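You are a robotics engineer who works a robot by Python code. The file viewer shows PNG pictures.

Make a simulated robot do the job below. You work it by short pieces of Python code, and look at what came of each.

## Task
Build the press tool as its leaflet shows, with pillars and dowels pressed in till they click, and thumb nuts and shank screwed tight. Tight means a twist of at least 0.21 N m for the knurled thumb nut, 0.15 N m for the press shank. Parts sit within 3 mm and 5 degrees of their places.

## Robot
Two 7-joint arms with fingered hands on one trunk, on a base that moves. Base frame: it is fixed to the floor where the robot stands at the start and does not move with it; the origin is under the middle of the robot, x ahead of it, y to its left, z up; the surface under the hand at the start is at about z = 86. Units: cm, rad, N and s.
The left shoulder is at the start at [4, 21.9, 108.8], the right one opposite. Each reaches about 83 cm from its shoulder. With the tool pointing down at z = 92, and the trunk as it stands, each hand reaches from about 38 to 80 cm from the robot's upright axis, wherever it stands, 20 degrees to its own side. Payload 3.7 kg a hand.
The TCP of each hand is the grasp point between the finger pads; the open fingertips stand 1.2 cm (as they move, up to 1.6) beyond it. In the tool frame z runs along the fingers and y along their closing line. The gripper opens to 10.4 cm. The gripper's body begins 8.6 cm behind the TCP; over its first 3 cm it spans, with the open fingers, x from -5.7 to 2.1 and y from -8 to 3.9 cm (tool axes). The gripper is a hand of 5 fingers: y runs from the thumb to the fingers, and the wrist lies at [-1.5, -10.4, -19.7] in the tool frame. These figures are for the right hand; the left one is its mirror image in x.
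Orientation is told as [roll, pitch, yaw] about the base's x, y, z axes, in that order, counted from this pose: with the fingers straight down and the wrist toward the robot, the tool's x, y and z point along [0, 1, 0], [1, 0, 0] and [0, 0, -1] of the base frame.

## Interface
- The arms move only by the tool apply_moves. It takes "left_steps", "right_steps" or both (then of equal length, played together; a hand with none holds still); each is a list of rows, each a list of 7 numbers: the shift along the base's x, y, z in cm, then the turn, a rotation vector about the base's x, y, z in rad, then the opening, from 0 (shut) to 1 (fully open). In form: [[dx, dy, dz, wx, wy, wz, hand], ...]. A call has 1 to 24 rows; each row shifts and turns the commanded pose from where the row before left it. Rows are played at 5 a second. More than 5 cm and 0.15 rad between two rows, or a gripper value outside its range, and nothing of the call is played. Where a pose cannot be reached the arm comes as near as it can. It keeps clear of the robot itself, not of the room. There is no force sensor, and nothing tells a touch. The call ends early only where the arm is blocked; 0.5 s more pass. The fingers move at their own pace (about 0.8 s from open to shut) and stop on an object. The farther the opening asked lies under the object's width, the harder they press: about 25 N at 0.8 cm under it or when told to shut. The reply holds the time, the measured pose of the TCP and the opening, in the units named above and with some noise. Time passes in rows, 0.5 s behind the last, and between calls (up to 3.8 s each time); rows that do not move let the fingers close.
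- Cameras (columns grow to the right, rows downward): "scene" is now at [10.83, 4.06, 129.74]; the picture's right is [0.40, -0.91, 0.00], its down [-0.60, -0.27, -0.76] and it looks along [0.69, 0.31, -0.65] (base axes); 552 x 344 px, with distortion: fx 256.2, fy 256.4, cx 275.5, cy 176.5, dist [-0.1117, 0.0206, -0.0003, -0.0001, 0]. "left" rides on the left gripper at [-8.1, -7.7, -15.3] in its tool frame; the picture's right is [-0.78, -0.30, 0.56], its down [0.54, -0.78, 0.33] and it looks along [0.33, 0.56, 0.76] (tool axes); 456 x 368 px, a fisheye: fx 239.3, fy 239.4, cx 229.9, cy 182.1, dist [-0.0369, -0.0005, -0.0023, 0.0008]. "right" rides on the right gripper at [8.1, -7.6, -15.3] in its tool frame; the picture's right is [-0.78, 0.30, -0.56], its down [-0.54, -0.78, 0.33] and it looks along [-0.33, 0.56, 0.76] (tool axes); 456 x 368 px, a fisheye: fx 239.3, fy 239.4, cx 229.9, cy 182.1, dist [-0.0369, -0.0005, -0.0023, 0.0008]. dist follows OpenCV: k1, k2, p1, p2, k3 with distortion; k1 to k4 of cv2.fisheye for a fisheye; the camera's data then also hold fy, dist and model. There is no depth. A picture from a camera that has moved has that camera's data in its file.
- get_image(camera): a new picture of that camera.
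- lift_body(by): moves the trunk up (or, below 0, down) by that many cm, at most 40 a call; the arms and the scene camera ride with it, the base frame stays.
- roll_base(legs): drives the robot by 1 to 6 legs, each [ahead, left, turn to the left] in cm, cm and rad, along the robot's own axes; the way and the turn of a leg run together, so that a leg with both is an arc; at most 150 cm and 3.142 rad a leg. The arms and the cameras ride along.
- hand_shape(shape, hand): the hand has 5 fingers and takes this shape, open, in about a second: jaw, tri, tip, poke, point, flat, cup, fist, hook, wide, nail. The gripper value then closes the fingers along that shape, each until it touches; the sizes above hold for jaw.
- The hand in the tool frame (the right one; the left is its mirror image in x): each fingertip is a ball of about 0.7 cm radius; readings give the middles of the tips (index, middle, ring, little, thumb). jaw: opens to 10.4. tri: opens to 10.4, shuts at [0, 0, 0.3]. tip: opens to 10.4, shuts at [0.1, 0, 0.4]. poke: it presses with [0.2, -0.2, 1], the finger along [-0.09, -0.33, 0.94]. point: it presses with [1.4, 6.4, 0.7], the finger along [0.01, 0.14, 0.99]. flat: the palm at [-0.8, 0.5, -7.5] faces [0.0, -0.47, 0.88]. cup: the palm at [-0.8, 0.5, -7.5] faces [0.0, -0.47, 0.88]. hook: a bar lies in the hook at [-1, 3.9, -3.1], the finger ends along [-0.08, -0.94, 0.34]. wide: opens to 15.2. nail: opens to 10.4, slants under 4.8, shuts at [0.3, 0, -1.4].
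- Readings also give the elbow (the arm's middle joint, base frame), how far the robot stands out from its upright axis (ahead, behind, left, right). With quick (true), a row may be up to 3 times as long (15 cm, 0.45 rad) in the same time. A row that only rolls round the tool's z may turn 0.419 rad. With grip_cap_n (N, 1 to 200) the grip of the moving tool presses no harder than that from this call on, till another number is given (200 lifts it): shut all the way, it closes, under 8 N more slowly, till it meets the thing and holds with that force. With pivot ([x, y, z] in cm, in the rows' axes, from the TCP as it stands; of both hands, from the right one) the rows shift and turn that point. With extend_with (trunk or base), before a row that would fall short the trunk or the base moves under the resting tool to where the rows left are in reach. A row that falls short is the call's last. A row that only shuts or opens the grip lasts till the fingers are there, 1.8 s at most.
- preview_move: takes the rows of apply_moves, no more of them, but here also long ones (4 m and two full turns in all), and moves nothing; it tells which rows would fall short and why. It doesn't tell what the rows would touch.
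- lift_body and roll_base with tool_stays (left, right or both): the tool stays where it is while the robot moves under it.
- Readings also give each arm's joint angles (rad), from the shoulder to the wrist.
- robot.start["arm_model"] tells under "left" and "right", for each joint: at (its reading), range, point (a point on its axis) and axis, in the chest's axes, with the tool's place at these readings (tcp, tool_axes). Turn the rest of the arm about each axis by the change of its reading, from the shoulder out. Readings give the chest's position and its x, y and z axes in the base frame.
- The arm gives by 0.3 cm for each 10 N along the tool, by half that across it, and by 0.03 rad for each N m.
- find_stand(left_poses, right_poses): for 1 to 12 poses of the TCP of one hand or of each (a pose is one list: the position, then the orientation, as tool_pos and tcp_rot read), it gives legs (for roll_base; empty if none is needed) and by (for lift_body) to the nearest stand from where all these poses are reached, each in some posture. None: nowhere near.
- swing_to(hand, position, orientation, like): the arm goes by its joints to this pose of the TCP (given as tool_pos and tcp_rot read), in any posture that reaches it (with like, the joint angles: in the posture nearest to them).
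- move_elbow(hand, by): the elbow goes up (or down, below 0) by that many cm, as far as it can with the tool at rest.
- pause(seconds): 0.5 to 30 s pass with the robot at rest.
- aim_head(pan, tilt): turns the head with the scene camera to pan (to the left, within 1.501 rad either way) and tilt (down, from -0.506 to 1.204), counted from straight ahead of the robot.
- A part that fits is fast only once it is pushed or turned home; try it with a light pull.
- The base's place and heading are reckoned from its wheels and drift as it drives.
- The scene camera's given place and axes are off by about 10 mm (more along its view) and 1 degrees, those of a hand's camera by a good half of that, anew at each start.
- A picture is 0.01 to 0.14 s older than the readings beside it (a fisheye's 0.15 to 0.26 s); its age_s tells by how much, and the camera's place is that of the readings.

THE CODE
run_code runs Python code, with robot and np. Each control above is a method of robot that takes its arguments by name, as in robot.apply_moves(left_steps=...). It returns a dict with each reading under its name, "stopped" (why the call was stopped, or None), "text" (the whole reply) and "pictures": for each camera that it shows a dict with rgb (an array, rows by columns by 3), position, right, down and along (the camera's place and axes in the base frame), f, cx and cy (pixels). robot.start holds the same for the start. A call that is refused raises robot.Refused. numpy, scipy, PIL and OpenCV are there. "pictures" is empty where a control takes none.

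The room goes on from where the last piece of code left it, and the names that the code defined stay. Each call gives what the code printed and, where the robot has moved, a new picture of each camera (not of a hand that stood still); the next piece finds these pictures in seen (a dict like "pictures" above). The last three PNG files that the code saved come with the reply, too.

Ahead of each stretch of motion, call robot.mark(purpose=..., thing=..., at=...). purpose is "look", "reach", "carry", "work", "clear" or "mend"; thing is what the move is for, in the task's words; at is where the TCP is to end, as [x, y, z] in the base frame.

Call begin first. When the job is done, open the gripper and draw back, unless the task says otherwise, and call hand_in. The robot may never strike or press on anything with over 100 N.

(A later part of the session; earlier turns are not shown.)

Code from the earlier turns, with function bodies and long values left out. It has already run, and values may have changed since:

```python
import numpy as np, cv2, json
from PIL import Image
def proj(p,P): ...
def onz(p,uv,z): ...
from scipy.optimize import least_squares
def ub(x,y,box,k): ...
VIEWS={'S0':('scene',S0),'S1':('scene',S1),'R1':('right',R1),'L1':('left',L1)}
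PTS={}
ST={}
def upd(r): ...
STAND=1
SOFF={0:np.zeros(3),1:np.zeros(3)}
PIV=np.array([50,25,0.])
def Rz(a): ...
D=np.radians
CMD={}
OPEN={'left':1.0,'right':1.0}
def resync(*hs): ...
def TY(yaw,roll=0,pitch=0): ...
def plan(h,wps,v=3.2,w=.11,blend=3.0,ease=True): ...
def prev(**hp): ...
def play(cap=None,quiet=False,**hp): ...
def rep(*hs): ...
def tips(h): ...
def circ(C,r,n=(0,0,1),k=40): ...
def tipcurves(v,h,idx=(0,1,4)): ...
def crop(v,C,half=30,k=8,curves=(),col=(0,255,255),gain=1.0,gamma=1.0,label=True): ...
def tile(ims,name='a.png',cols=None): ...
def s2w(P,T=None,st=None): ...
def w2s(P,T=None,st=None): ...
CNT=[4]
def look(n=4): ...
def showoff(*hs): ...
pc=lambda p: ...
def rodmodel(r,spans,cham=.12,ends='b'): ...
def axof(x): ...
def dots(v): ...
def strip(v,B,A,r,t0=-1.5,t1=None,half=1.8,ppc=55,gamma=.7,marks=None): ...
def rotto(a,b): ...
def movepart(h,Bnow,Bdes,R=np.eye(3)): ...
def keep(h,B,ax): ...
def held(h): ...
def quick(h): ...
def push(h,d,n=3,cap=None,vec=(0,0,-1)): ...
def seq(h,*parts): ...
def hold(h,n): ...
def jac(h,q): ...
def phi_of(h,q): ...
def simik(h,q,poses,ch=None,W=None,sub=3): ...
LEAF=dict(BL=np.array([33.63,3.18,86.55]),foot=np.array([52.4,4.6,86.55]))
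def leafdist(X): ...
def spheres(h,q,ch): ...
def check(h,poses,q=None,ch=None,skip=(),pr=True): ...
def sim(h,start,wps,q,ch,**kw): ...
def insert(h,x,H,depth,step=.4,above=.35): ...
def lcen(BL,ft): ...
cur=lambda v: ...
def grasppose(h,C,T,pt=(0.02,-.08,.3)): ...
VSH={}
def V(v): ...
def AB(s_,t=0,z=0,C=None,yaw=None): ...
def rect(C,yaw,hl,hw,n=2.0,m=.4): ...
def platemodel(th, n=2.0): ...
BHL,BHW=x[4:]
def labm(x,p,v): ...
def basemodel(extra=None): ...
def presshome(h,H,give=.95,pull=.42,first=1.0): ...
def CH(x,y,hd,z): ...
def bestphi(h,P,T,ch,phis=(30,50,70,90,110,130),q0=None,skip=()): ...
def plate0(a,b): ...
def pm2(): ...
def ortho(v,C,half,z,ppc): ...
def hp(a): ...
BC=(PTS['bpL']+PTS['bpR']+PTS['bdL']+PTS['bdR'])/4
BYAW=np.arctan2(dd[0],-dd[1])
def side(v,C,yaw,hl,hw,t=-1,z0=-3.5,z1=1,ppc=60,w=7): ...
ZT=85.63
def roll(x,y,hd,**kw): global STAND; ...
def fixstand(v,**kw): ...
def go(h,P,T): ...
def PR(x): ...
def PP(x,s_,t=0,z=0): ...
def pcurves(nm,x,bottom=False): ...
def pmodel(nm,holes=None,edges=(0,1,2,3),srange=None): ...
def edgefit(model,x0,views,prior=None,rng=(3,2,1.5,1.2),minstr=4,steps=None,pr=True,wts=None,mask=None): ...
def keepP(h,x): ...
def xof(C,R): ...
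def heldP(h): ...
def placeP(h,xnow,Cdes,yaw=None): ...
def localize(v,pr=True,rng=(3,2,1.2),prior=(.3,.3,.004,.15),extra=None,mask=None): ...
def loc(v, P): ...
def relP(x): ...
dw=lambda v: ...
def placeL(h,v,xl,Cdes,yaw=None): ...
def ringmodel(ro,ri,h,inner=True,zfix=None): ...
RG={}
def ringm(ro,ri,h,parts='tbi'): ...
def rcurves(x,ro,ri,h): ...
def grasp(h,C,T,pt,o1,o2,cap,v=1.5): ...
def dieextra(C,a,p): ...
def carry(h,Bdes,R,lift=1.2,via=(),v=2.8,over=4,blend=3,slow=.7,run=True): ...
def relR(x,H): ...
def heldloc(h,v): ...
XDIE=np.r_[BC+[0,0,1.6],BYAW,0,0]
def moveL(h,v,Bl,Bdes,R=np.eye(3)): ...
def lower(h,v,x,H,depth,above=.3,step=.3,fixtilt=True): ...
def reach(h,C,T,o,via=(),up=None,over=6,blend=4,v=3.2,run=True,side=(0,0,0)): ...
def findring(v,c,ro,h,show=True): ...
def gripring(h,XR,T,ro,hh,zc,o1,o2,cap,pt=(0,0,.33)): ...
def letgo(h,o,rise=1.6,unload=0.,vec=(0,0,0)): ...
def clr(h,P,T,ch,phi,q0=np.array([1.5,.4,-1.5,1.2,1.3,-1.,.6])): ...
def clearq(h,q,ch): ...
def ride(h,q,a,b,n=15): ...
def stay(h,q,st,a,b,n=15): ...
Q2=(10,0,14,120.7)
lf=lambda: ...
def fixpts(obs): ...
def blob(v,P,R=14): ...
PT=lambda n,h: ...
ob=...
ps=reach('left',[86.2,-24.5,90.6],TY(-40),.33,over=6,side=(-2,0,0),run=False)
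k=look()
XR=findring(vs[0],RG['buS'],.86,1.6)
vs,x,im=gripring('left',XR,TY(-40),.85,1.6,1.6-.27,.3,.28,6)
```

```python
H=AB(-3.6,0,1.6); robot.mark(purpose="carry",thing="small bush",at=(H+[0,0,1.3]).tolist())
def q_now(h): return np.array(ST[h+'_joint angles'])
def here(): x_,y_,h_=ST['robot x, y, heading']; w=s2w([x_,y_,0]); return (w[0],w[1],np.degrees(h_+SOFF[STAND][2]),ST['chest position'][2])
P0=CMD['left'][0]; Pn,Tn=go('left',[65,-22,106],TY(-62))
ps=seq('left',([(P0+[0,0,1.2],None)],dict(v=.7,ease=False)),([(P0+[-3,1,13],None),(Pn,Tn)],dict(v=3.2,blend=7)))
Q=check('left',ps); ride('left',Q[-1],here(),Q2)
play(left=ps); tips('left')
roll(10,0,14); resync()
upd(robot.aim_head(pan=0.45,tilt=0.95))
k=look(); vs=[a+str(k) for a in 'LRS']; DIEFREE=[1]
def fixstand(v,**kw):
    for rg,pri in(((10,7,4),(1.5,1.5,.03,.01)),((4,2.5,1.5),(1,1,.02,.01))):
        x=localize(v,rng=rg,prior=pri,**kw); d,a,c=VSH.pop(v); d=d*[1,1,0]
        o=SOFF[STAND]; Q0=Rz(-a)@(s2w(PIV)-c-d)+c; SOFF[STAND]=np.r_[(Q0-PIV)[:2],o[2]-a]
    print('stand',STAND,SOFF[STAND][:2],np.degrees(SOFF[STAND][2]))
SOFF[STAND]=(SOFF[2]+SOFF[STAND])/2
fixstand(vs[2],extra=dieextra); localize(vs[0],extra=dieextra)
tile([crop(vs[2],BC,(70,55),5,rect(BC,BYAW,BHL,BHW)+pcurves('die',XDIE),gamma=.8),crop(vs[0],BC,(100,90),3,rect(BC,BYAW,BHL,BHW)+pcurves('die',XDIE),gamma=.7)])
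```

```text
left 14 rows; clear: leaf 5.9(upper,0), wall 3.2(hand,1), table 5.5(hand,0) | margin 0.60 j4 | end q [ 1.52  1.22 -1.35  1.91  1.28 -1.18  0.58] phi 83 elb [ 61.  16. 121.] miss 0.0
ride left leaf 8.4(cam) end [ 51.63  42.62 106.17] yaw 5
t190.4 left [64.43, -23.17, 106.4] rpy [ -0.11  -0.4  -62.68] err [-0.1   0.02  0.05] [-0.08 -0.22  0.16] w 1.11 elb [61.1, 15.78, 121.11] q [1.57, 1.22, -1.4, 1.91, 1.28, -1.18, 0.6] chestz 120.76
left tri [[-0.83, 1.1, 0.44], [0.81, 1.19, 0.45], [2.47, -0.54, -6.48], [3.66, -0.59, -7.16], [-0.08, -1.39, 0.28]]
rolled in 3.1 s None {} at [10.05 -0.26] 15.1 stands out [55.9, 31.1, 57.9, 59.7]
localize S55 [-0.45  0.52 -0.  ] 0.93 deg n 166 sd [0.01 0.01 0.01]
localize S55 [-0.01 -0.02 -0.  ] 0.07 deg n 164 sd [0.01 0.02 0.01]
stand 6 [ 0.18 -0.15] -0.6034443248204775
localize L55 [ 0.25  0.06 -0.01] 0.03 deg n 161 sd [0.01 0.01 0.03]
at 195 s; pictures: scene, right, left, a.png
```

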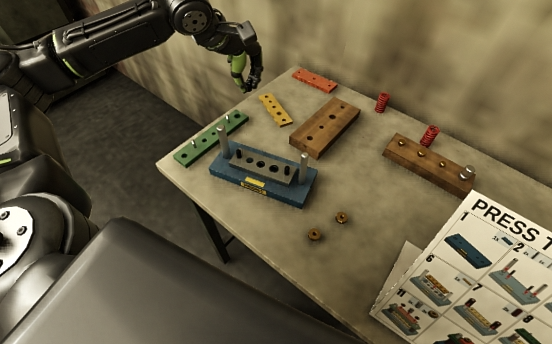

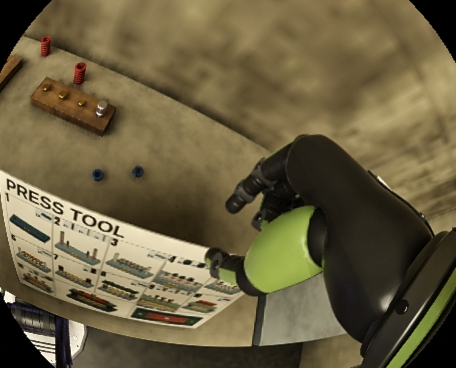

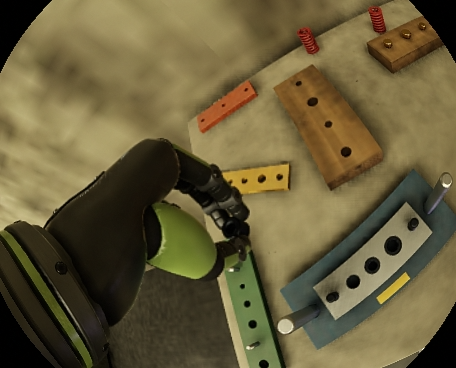

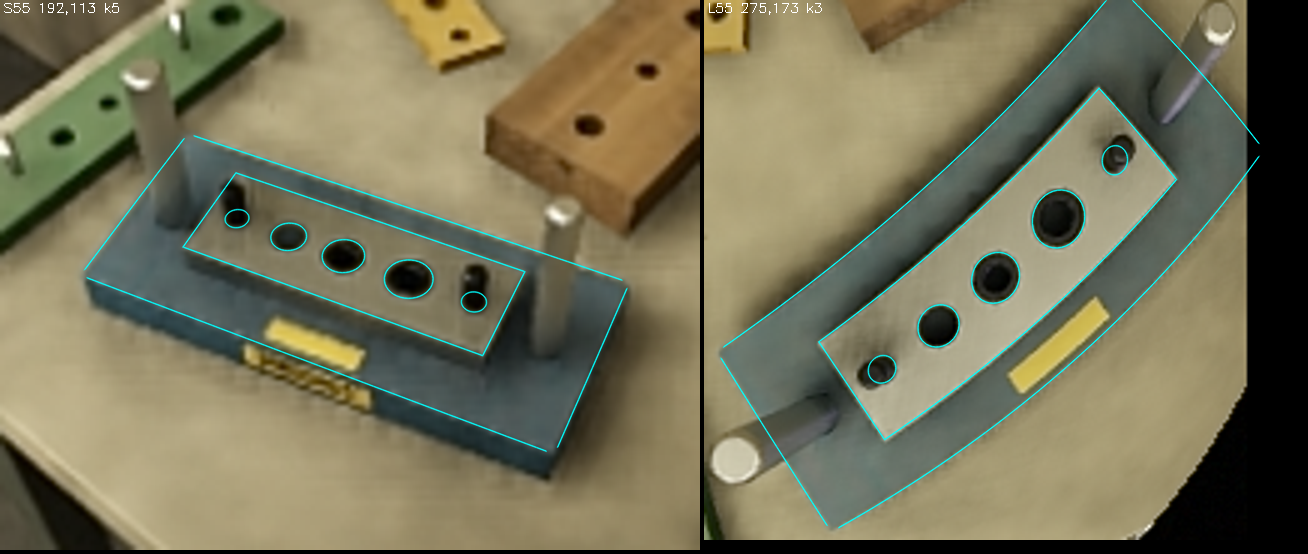

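```python
B,ax=held('left'); P,Tc=movepart('left',B,H+[.2,.05,.55],Rz(D(5))@rotto(ax,[0,0,1]))
ps=plan('left',[(P+[1,-1,10],Tc),(P+[0,-.3,4],Tc),(P,Tc)],v=2.6,blend=3); check('left',ps); play(left=ps); tips('left')
k=look(); vs=[a+str(k) for a in 'LRS']; DIEFREE=[2,3]
localize(vs[0],extra=dieextra); localize(vs[2],extra=dieextra)
xh=heldloc('left',vs[0]); print('pred',*relR(xh,H))
x=edgefit(ringm(.85,.7,1.6,'tb'),xh,[vs[0]],prior=[.15,.15,.03,.015,.015],rng=(2,1.2)); print(*relR(x,H))
tile([crop(vs[0],x[:3]+[0,0,.3],(40,32),9,rcurves(x,.85,.5,1.6)+dots(vs[0])+[(c,(255,0,255)) for c in pcurves('die',XDIE)],gamma=.5),crop(vs[0],x[:3]+[0,0,.3],(30,32),9,gamma=.4),crop(vs[2],x[:3],(22,24),12,rcurves(x,.85,.7,1.6)[:2],gamma=.5)])
```

```text
left 10 rows; clear: leaf 28.7(cam,9), pilL 1.3(hand,9) | margin 0.22 j4 | end q [ 1.28  1.29 -1.6   2.25  0.71 -1.06  1.13] phi 95 elb [ 11.  53. 118.] miss 0.0
t197.6 left [44.05, 36.25, 92.39] rpy [ 1.26 -0.23 10.66] err [-0.08 -0.15  0.22] [ 0.09  0.08 -0.35] w 1.1 elb [11.21, 53.19, 117.77] q [1.27, 1.28, -1.58, 2.26, 0.71, -1.07, 1.13] chestz 120.91
left tri [[-0.83, 1.1, 0.44], [0.83, 1.09, 0.39], [2.47, -0.54, -6.48], [3.66, -0.59, -7.16], [-0.08, -1.39, 0.28]]
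localize L56 [ 0.23 -0.06 -0.04] -0.02 deg n 152 sd [0.01 0.01 0.01]
localize S56 [ 0.02 -0.03  0.03] -0.14 deg n 172 sd [0.04 0.03 0.06]
pred s 0.01 t -0.23 z 0.58 tilt [0.21 0.04]
edgefit L56 n21 med0.24 sd [0.025, 0.026, 0.029, 0.014, 0.014]
s -0.05 t -0.18 z 0.58 tilt [0.39 0.02]
at 198 s; pictures: scene, left, a.png
```

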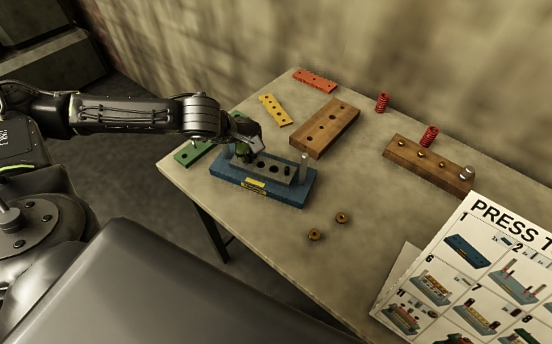

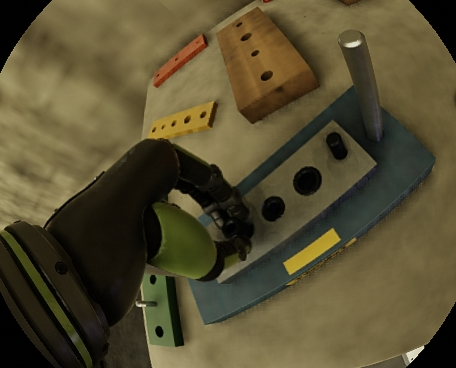

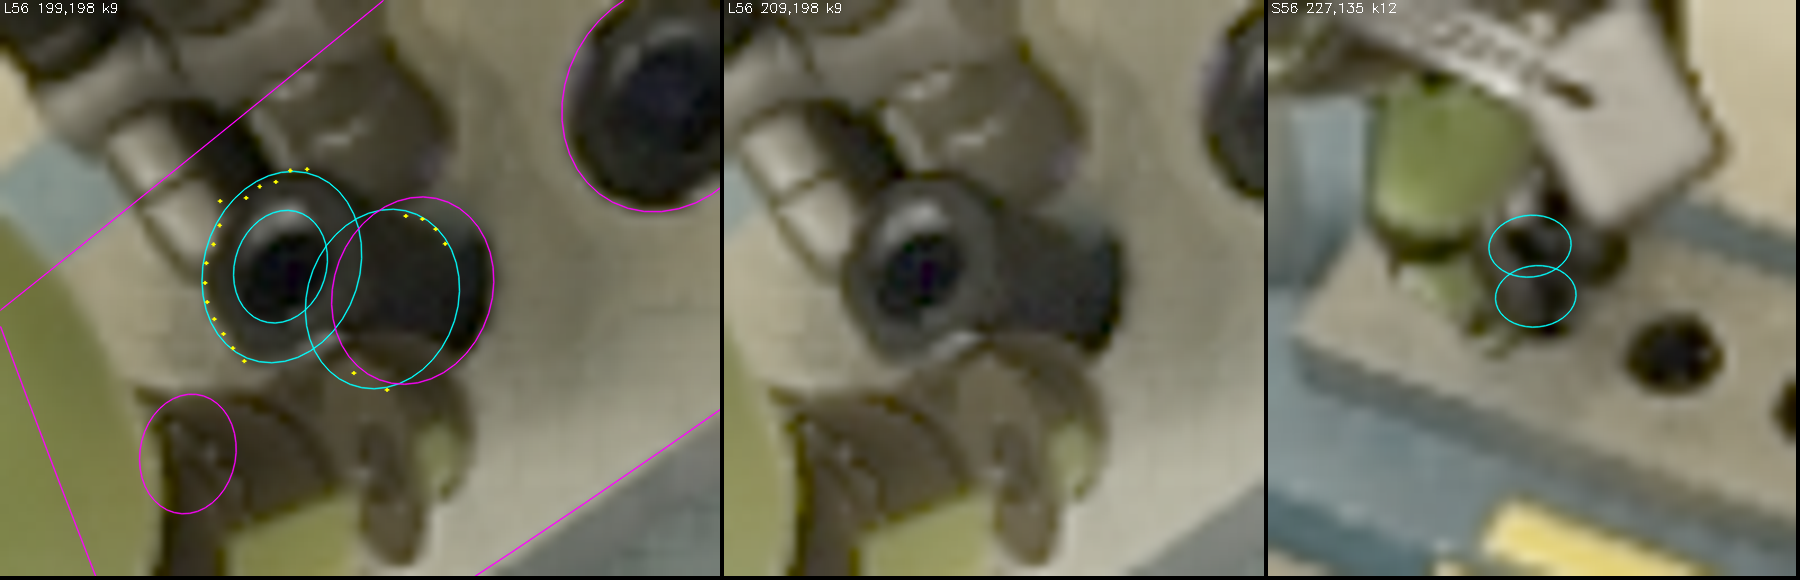

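```python
robot.mark(purpose="work",thing="small bush",at=(H+[0,0,1.35]).tolist())
vs=lower('left',vs[0],x,H,.2,fixtilt=False)
localize(vs[0],extra=dieextra); xh=heldloc('left',vs[0]); print('pred',*relR(xh,H))
x=edgefit(ringm(.85,.7,1.6,'t'),xh,[vs[0]],prior=[.15,.15,.03,.015,.015],rng=(2,1.2)); print(*relR(x,H))
tile([crop(vs[0],x[:3]+[0,0,.6],(30,30),9,rcurves(x,.85,.5,1.6)+[(c,(255,0,255)) for c in pcurves('die',XDIE)],gamma=.5),crop(vs[0],x[:3]+[0,0,.6],(30,30),9,gamma=.4)])
```

```text
t198.4 left [44.28, 36.33, 91.73] rpy [ 1.26 -0.34 10.66] err [-0.04 -0.07  0.34] [ 0.11 -0.03 -0.35] w 1.11 elb [11.29, 53.35, 117.57] q [1.25, 1.27, -1.58, 2.24, 0.69, -1.06, 1.14] chestz 120.91
left tri [[-0.88, 1.09, 0.37], [0.83, 1.09, 0.39], [2.47, -0.54, -6.48], [3.66, -0.59, -7.16], [-0.08, -1.39, 0.28]]
give [-0.01  0.06  0.16]
localize L57 [0.15 0.04 0.  ] -0.03 deg n 149 sd [0.01 0.01 0.01]
pred s 0.05 t 0.06 z -0.08 tilt [ 0.27 -0.07]
edgefit L57 n14 med0.17 sd [0.028, 0.029, 0.03, 0.015, 0.015]
s 0.06 t 0.07 z -0.08 tilt [ 0.3  -0.07]
at 198 s; pictures: scene, left, a.png
```

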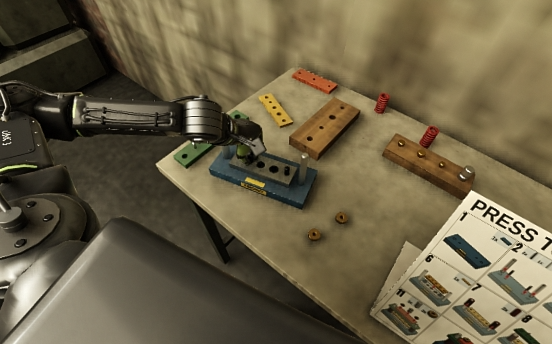

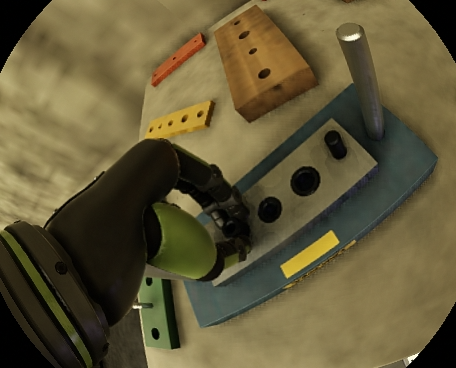

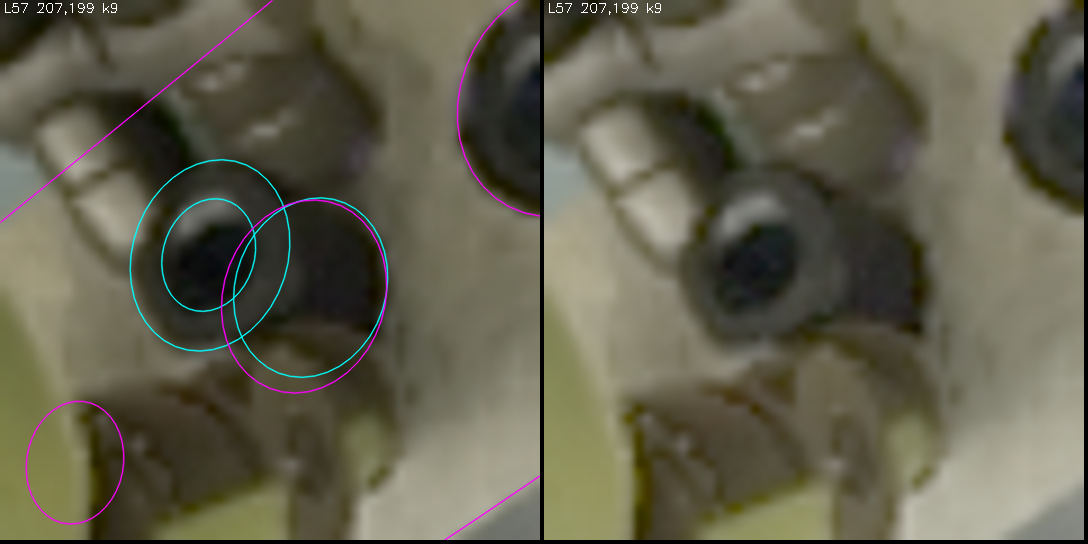

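```python
tv=w2s(AB(0,1))-w2s(BC); sv=w2s(AB(1,0))-w2s(BC)
P,T=CMD['left']; play(left=[(P-tv*.06-sv*.05-[0,0,.05],T,0.)],quiet=True); quick('left'); showoff('left')
robot.mark(purpose="clear",thing="small bush",at=(H+[0,0,3]).tolist())
vs=letgo('left',.3,unload=.05,rise=2)
localize(vs[0],extra=dieextra)
tile([crop(vs[0],H+[0,0,.4]+sv*2,(60,45),6,[(c,(255,0,255)) for c in pcurves('die',XDIE)[:4]],gamma=.5),crop(vs[2],H+sv*2,(30,24),10,gamma=.5)])
```

```text
left cam-derived [44.36 36.45 91.51] [ 1.34 -0.27 10.64] minus cmd [0.12 0.02 0.17] [ 0.17  0.06 -0.36]
t201.6 left [44.25, 36.48, 93.29] rpy [ 1.26 -0.17 10.71] err [ 0.    0.05 -0.05] [ 0.07  0.14 -0.29] w 3.16 elb [10.83, 53.57, 117.75] q [1.28, 1.28, -1.56, 2.26, 0.75, -1.09, 1.11] chestz 120.94
localize L58 [0.19 0.   0.03] 0.02 deg n 155 sd [0.01 0.01 0.01]
at 202 s; pictures: scene, left, a.png
```

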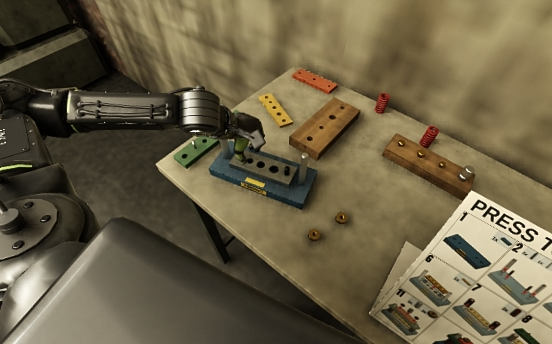

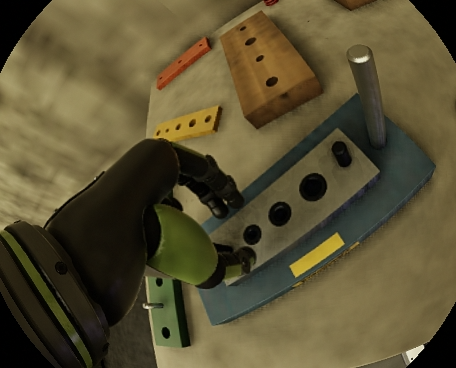

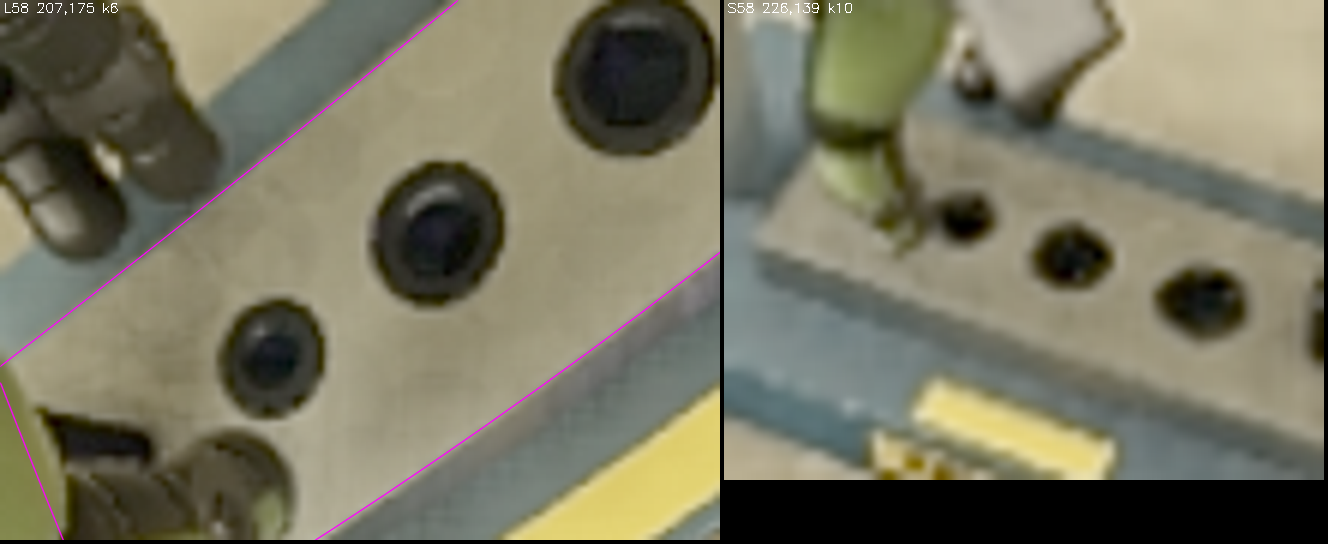

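```python
robot.mark(purpose="reach",thing="near spacer",at=[63.5,-15.4,86.5])
P,T=CMD['left']; Pn,Tn=go('left',[55,40,106],TY(-15))
ps=plan('left',[(P+[0.5,-.5,10],T),(Pn,Tn,.6)],blend=4); Q=check('left',ps); st=ride('left',Q[-1],here(),(10,0,-35,120.7))
play(left=ps)
upd(robot.hand_shape(shape='nail',hand='left')); OPEN['left']=1.; tips('left')
roll(10,0,-34.5); resync(); k=look(); vs=[a+str(k) for a in 'LRS']; rep('left')
SOFF[STAND]=SOFF[6]*.3+SOFF[5]*.7
cur=lambda: lf()+[circ(RG[n][:3]+[0,0,.9],RG[n][3]) for n in('spA','spB')]+[circ(PTS[n],.9) for n in('puA','puB','puC')]+[circ(PTS['nutA'],1.3),circ(PTS['nutB'],1.3)]
tile([crop(vs[0],(300,190),(156,175),2,cur(),gamma=.7),crop(vs[2],(276,150),(200,150),2,cur(),gamma=.8)])
```

```text
left 9 rows; clear: leaf 28.9(cam,0), pilL 2.0(hand,0) | margin 0.22 j4 | end q [ 1.54  1.11 -1.37  1.72  1.51 -1.09  0.12] phi 83 elb [ 17.  52. 121.] miss 0.0
ride left  end [ 69.8   -7.04 106.  ] yaw -64
t204.1 left [54.39, 40.08, 106.27] rpy [ -0.29  -0.23 -14.09] err [-0.1  -0.12  0.07] [-0.19  0.05  0.1 ] w 6.17 elb [16.89, 52.49, 120.61] q [1.54, 1.11, -1.36, 1.73, 1.51, -1.1, 0.13] chestz 120.97
left nail [[-0.09, 5.9, 0.3], [0.87, -0.33, -4.45], [2.51, -0.74, -5.65], [3.56, -0.8, -6.21], [0.0, -5.89, 0.2]]
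rolled in 2.7 s None {} at [10.13  0.21] -35.6 stands out [59.3, 31.0, 56.4, 59.8]
t207.7 left [69.76, -7.38, 106.33] rpy [ -0.29  -0.23 -63.37] err [0. 0. 0.] [0. 0. 0.] w 9.27 elb [54.24, 29.49, 120.7] q [1.54, 1.11, -1.36, 1.73, 1.51, -1.1, 0.13] chestz 120.91
at 208 s; pictures: scene, right, left, a.png
```

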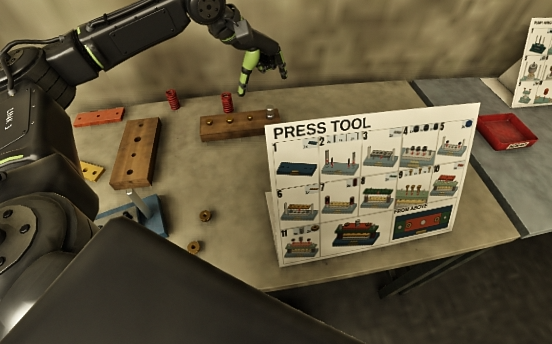

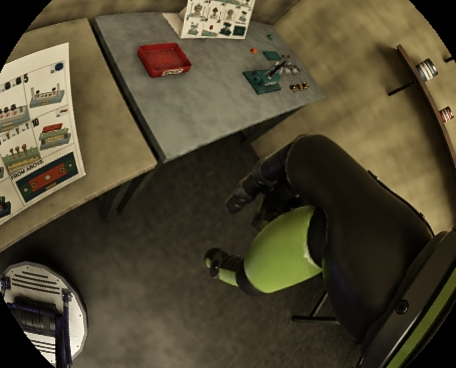

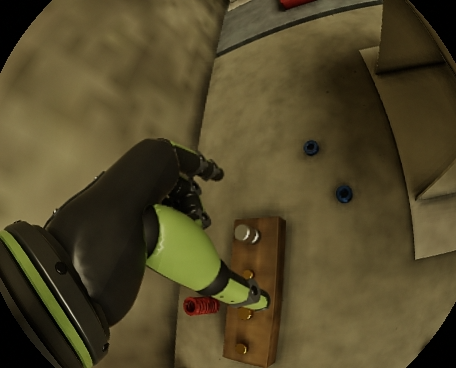

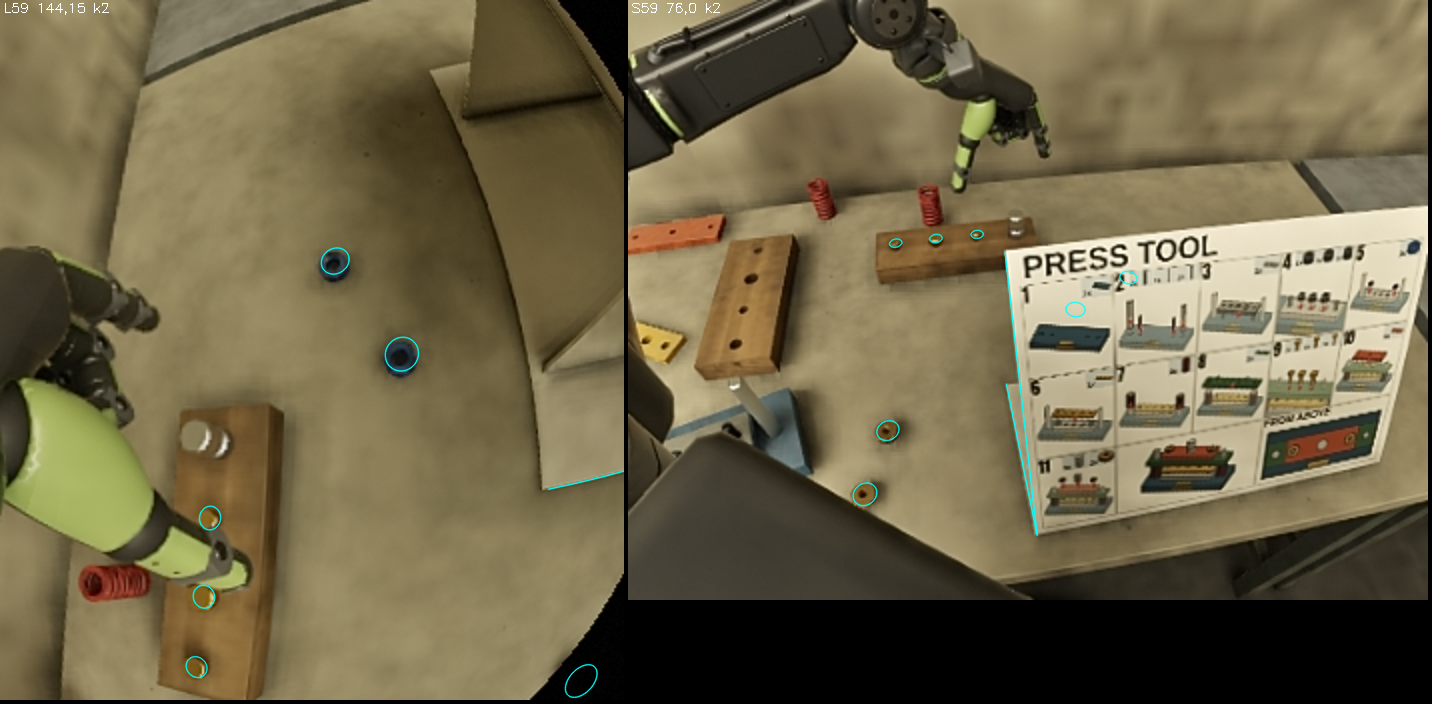

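```python
import inspect
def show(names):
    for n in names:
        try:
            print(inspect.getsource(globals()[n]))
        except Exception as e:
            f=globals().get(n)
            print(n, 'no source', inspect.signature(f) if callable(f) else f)
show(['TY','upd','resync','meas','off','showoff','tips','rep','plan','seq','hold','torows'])
```

```text
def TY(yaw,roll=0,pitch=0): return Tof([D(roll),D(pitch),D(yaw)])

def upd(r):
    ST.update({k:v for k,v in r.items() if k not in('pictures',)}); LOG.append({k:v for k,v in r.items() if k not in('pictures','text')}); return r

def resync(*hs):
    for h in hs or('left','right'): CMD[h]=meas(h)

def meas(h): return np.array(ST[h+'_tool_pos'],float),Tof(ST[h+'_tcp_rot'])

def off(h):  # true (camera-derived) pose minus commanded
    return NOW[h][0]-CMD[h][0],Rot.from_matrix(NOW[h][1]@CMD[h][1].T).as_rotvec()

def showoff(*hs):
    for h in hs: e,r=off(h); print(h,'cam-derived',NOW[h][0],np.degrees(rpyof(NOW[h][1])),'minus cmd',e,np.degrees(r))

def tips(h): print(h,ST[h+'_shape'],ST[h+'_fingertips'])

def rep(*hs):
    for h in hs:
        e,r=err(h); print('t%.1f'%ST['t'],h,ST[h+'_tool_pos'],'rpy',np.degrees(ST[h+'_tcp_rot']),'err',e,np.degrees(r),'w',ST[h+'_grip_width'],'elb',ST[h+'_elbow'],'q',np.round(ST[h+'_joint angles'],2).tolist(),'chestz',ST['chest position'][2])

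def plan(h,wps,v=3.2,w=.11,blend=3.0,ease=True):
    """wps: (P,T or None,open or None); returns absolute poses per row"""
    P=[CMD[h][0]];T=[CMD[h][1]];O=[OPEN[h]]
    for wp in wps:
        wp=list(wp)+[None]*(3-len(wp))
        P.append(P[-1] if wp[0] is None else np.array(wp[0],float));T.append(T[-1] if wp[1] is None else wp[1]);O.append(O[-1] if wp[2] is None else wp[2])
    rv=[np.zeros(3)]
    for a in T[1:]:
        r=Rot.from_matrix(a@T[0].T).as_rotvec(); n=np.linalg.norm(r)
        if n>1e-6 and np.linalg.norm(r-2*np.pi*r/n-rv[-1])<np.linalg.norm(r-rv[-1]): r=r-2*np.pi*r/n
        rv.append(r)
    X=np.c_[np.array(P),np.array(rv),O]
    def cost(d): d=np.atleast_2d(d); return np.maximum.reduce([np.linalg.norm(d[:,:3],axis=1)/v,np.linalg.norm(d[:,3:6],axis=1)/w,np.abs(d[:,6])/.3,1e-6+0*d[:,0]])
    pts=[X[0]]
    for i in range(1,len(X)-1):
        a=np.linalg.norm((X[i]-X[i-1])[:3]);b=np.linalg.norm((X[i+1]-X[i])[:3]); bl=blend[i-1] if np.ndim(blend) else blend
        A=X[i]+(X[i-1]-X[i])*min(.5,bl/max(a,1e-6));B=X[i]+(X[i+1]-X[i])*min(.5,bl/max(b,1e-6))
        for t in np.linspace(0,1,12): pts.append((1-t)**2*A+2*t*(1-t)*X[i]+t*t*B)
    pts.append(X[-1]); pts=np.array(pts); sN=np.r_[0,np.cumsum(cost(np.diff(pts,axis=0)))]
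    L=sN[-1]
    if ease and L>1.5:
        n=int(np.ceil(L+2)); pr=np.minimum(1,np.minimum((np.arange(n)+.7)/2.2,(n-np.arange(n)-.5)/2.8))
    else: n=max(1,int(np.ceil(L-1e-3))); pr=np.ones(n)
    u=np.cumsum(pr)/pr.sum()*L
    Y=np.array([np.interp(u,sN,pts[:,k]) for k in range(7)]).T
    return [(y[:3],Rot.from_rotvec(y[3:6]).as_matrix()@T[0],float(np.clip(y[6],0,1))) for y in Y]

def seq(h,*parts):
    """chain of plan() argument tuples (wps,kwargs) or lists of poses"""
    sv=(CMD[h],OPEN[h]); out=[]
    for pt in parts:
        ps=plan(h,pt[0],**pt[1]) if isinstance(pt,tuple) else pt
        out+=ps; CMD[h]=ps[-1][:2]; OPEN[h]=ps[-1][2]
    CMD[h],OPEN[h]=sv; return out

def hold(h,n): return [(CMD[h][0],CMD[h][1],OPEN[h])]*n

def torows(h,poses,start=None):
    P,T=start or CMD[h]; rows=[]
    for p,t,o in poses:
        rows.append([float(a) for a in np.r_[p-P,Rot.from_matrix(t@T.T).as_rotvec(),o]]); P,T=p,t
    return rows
at 208 s; pictures: none, as the robot has not moved
```

```python
print(RG); print(CNT, STAND, here())
rep('left','right'); tips('left'); showoff('left')
def full(v,curves=(),k=2,gamma=.8):
    H,W=VIEWS[v][1]['rgb'].shape[:2]
    return crop(v,(W/2,H/2),(W//2,H//2),k,curves,gamma=gamma)
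cs=[circ([63.48,-15.36,ZT],1.3),circ([68.54,-24.32,ZT],1.3)]+lf()
Image.fromarray(full('S59',cs)).save('a.png'); Image.fromarray(full('L59',cs)).save('b.png')
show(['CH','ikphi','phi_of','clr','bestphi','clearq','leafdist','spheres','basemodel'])
print(LEAF)
```

```text
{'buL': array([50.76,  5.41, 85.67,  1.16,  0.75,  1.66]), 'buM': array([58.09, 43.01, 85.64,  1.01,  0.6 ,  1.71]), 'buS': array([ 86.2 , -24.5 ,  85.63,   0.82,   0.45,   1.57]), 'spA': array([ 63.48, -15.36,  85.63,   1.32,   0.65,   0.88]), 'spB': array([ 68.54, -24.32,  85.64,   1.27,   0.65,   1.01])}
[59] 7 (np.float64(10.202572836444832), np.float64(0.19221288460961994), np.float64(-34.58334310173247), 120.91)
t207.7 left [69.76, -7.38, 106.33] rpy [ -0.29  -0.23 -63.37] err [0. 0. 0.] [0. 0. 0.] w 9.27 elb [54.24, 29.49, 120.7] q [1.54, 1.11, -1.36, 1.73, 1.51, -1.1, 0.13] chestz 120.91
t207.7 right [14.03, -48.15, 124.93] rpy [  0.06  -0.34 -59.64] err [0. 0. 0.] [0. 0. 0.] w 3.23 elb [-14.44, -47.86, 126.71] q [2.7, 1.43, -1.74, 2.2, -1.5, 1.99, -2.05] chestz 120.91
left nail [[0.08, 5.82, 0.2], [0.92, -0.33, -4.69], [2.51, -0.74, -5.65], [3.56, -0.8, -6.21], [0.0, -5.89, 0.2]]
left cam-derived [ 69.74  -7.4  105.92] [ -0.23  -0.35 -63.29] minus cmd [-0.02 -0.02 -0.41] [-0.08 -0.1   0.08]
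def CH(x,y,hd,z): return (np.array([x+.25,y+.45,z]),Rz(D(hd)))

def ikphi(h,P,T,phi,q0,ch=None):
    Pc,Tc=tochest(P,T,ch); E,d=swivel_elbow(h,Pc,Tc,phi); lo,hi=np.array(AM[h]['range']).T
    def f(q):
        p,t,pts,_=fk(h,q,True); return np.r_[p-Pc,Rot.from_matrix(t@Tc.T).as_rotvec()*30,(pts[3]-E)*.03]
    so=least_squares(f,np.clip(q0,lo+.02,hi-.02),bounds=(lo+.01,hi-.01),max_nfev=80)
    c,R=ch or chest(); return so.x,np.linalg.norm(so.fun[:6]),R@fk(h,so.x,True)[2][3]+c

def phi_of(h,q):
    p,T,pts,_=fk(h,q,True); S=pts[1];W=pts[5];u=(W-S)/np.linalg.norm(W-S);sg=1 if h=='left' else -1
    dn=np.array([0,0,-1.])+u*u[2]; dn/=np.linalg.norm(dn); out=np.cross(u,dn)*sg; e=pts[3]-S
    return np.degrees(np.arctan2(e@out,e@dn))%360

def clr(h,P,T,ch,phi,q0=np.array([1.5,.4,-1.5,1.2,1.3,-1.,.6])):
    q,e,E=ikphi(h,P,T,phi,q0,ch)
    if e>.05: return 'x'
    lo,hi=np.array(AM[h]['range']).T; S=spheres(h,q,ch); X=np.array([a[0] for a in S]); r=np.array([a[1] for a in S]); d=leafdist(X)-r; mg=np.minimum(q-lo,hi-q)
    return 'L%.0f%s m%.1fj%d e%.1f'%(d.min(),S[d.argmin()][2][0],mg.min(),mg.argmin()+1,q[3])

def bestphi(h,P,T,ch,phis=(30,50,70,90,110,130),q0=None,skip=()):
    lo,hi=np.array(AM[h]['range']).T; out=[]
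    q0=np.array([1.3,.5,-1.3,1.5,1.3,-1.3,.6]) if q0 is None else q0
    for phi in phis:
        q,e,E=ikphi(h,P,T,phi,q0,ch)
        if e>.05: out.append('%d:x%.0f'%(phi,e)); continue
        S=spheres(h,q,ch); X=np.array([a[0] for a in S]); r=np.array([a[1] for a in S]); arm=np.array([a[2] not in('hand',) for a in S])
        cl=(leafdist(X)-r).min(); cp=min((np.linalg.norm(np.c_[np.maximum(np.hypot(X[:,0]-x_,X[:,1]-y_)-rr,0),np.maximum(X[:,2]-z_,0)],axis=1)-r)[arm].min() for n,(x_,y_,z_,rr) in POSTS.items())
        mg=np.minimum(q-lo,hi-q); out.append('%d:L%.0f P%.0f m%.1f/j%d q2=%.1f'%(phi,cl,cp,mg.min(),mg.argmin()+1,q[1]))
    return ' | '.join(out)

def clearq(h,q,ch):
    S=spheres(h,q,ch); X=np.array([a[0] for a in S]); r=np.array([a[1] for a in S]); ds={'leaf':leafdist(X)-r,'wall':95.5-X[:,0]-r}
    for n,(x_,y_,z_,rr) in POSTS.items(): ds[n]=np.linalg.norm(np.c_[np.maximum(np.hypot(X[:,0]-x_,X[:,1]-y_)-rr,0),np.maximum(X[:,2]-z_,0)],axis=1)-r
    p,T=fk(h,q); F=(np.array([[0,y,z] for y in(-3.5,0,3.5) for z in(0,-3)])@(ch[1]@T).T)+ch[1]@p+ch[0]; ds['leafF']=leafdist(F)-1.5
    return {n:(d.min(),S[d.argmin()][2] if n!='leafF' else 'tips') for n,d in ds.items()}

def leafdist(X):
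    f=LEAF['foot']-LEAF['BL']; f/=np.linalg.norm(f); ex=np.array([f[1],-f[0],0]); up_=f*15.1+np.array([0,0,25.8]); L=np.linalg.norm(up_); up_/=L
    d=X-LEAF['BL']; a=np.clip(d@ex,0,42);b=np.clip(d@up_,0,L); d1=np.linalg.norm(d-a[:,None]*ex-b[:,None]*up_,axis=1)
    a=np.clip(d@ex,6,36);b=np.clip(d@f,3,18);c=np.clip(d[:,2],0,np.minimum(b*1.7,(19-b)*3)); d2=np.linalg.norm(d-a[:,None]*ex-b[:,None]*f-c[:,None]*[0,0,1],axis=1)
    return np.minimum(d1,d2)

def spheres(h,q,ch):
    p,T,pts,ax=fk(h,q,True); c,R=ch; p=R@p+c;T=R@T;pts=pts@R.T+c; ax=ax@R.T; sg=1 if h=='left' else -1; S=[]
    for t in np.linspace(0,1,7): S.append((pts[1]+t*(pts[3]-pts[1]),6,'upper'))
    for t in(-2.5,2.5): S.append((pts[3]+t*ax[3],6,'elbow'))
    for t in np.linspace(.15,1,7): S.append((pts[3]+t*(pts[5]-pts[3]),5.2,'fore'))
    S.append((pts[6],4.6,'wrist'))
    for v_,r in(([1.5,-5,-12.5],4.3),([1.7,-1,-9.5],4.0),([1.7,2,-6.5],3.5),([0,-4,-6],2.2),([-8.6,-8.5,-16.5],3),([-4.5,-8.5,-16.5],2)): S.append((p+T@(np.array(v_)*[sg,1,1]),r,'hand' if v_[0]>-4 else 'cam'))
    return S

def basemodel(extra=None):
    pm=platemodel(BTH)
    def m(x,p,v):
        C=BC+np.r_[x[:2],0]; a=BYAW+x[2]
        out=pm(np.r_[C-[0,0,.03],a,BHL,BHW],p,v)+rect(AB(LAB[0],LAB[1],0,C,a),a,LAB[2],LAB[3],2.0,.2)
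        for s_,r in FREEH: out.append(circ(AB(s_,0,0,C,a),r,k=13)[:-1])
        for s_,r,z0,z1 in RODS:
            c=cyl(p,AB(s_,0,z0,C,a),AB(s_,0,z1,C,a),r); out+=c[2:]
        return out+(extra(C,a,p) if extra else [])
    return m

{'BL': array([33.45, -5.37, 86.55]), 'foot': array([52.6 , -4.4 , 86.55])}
at 208 s; pictures: a.png, b.png
```

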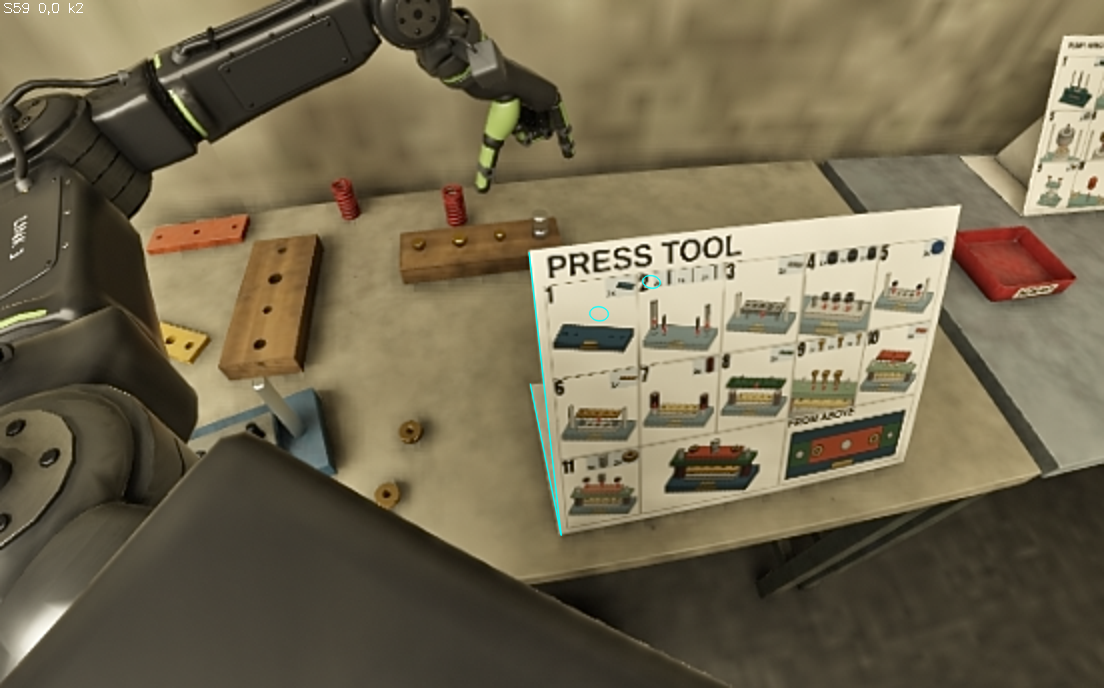

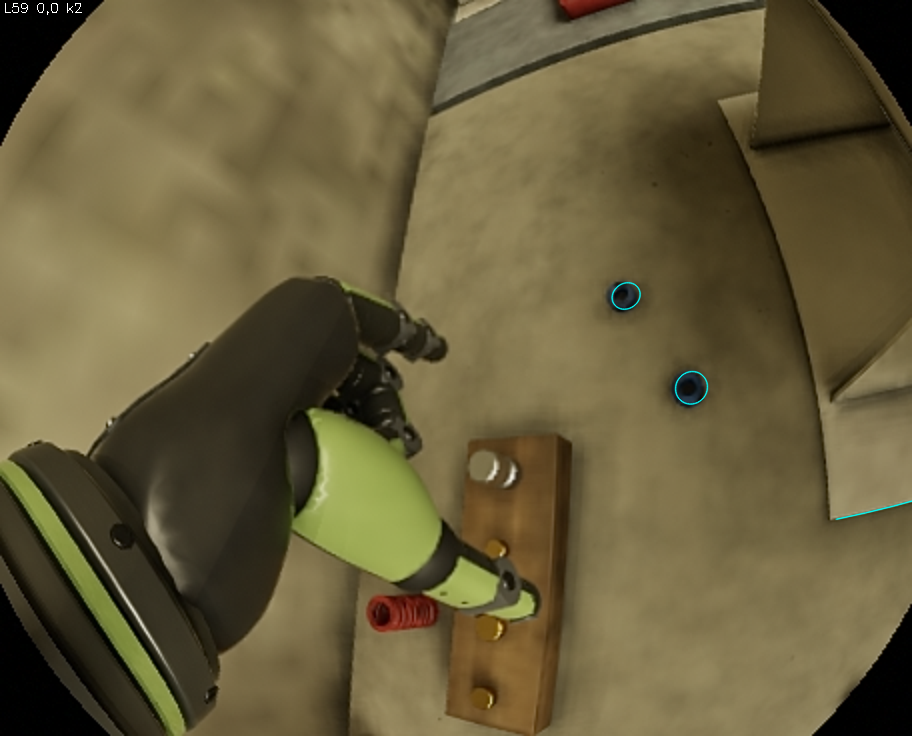

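```python
XA=findring('L59',RG['spA'][:3],1.3,.95,show=False); ia=crop('L59',XA[:3],(20,20),10,rcurves(XA,1.3,.65,.95)+dots('L59'),gamma=.5)
XB=findring('L59',RG['spB'][:3],1.3,.95,show=False); ib=crop('L59',XB[:3],(20,20),10,rcurves(XB,1.3,.65,.95)+dots('L59'),gamma=.5)
tile([ia,ib,crop('L59',XA[:3],(20,20),10,gamma=.5)])
for yaw in(-75,-85,-95):
    print(yaw); ps=reach('left',XA[:3]+[0,0,3.5],TY(yaw),.36,over=5,side=(2.5,0,0),run=False)
    sv=CMD['left']; 
    P,Tc=go('left',XA[:3]+[0,0,.6],TY(yaw)); check('left',ps+[(P,Tc,.36)])
```

```text
edgefit L59 n30 med0.15 sd [0.016, 0.016, 0.01, 0.001, 0.001]
found [ 63.68 -15.1   85.63]
edgefit L59 n30 med0.15 sd [0.02, 0.02, 0.01, 0.001, 0.001]
found [ 68.79 -24.    85.63]
-75
left 9 rows; clear: leaf 3.8(cam,5) | margin 0.79 j4 | end q [ 1.25  0.89 -1.51  1.69  1.27 -0.77  0.14] phi 89 elb [ 56.  23. 114.] miss 0.0
left 10 rows; clear: leaf 3.8(cam,5), table 4.0(hand,9) | margin 0.79 j4 | end q [ 1.2   0.87 -1.52  1.65  1.23 -0.71  0.13] phi 90 elb [ 56.  23. 113.] miss 0.0
-85
left 9 rows; clear: leaf 5.0(cam,6) | margin 0.79 j4 | end q [ 1.24  0.88 -1.48  1.61  1.48 -0.78 -0.2 ] phi 88 elb [ 56.  23. 114.] miss 0.0
left 10 rows; clear: leaf 5.0(cam,6), table 4.0(hand,9) | margin 0.79 j4 | end q [ 1.19  0.86 -1.49  1.57  1.46 -0.73 -0.23] phi 89 elb [ 56.  22. 113.] miss 0.0
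-95
left 9 rows; clear: leaf 6.4(cam,6) | margin 0.80 j4 | end q [ 1.22  0.85 -1.43  1.53  1.65 -0.85 -0.51] phi 87 elb [ 56.  22. 114.] miss 0.0
left 10 rows; clear: leaf 6.4(cam,6), table 4.0(hand,9) | margin 0.80 j4 | end q [ 1.18  0.83 -1.45  1.49  1.65 -0.8  -0.55] phi 87 elb [ 56.  21. 112.] miss 0.0
at 208 s; pictures: a.png
```

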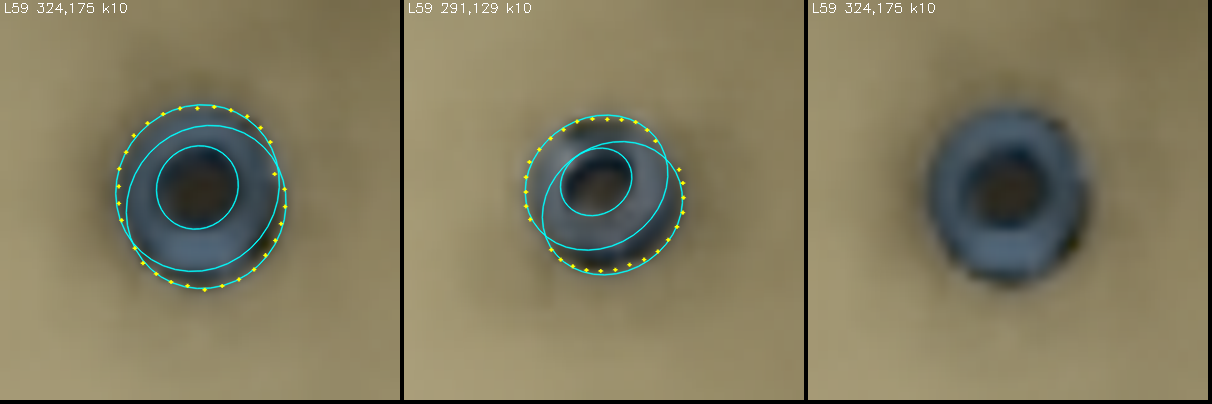

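```python
robot.mark(purpose='reach',thing='near blue spacer',at=[63.7,-15.1,87.5])
TA=TY(-85)
vs=reach('left',XA[:3]+[0,0,4.0],TA,.37,over=5,side=(2.5,0,0))
XA=findring(vs[0],XA[:3],1.28,.95,show=False)
tile([crop(vs[0],XA[:3]+[0,0,2],(60,55),6,rcurves(XA,1.28,.65,.95)+tipcurves(vs[0],'left')+dots(vs[0]),gamma=.55),crop(vs[0],XA[:3],(24,24),10,gamma=.5)])
```

```text
left 9 rows; clear: leaf 4.7(cam,6) | margin 0.79 j4 | end q [ 1.25  0.88 -1.47  1.62  1.48 -0.79 -0.2 ] phi 88 elb [ 56.  23. 114.] miss 0.0
t210.3 left [63.45, -15.65, 89.9] rpy [ -0.06   0.29 -85.26] err [-0.14  0.08 -0.14] [ 0.2  -0.02  0.25] w 3.87 elb [56.07, 22.69, 114.11] q [1.23, 0.87, -1.46, 1.62, 1.46, -0.8, -0.18] chestz 121.16
left nail [[-0.2, 2.57, -1.41], [0.81, -0.39, -4.68], [2.47, -0.65, -5.48], [3.6, -0.77, -6.14], [-0.21, -2.65, -1.5]]
left cam-derived [ 63.62 -15.71  89.7 ] [ -0.03   0.26 -85.21] minus cmd [ 0.02  0.02 -0.33] [ 0.17 -0.05  0.29]
edgefit L60 n30 med0.31 sd [0.012, 0.013, 0.01, 0.001, 0.001]
found [ 63.72 -15.16  85.63]
at 210 s; pictures: scene, left, a.png
```

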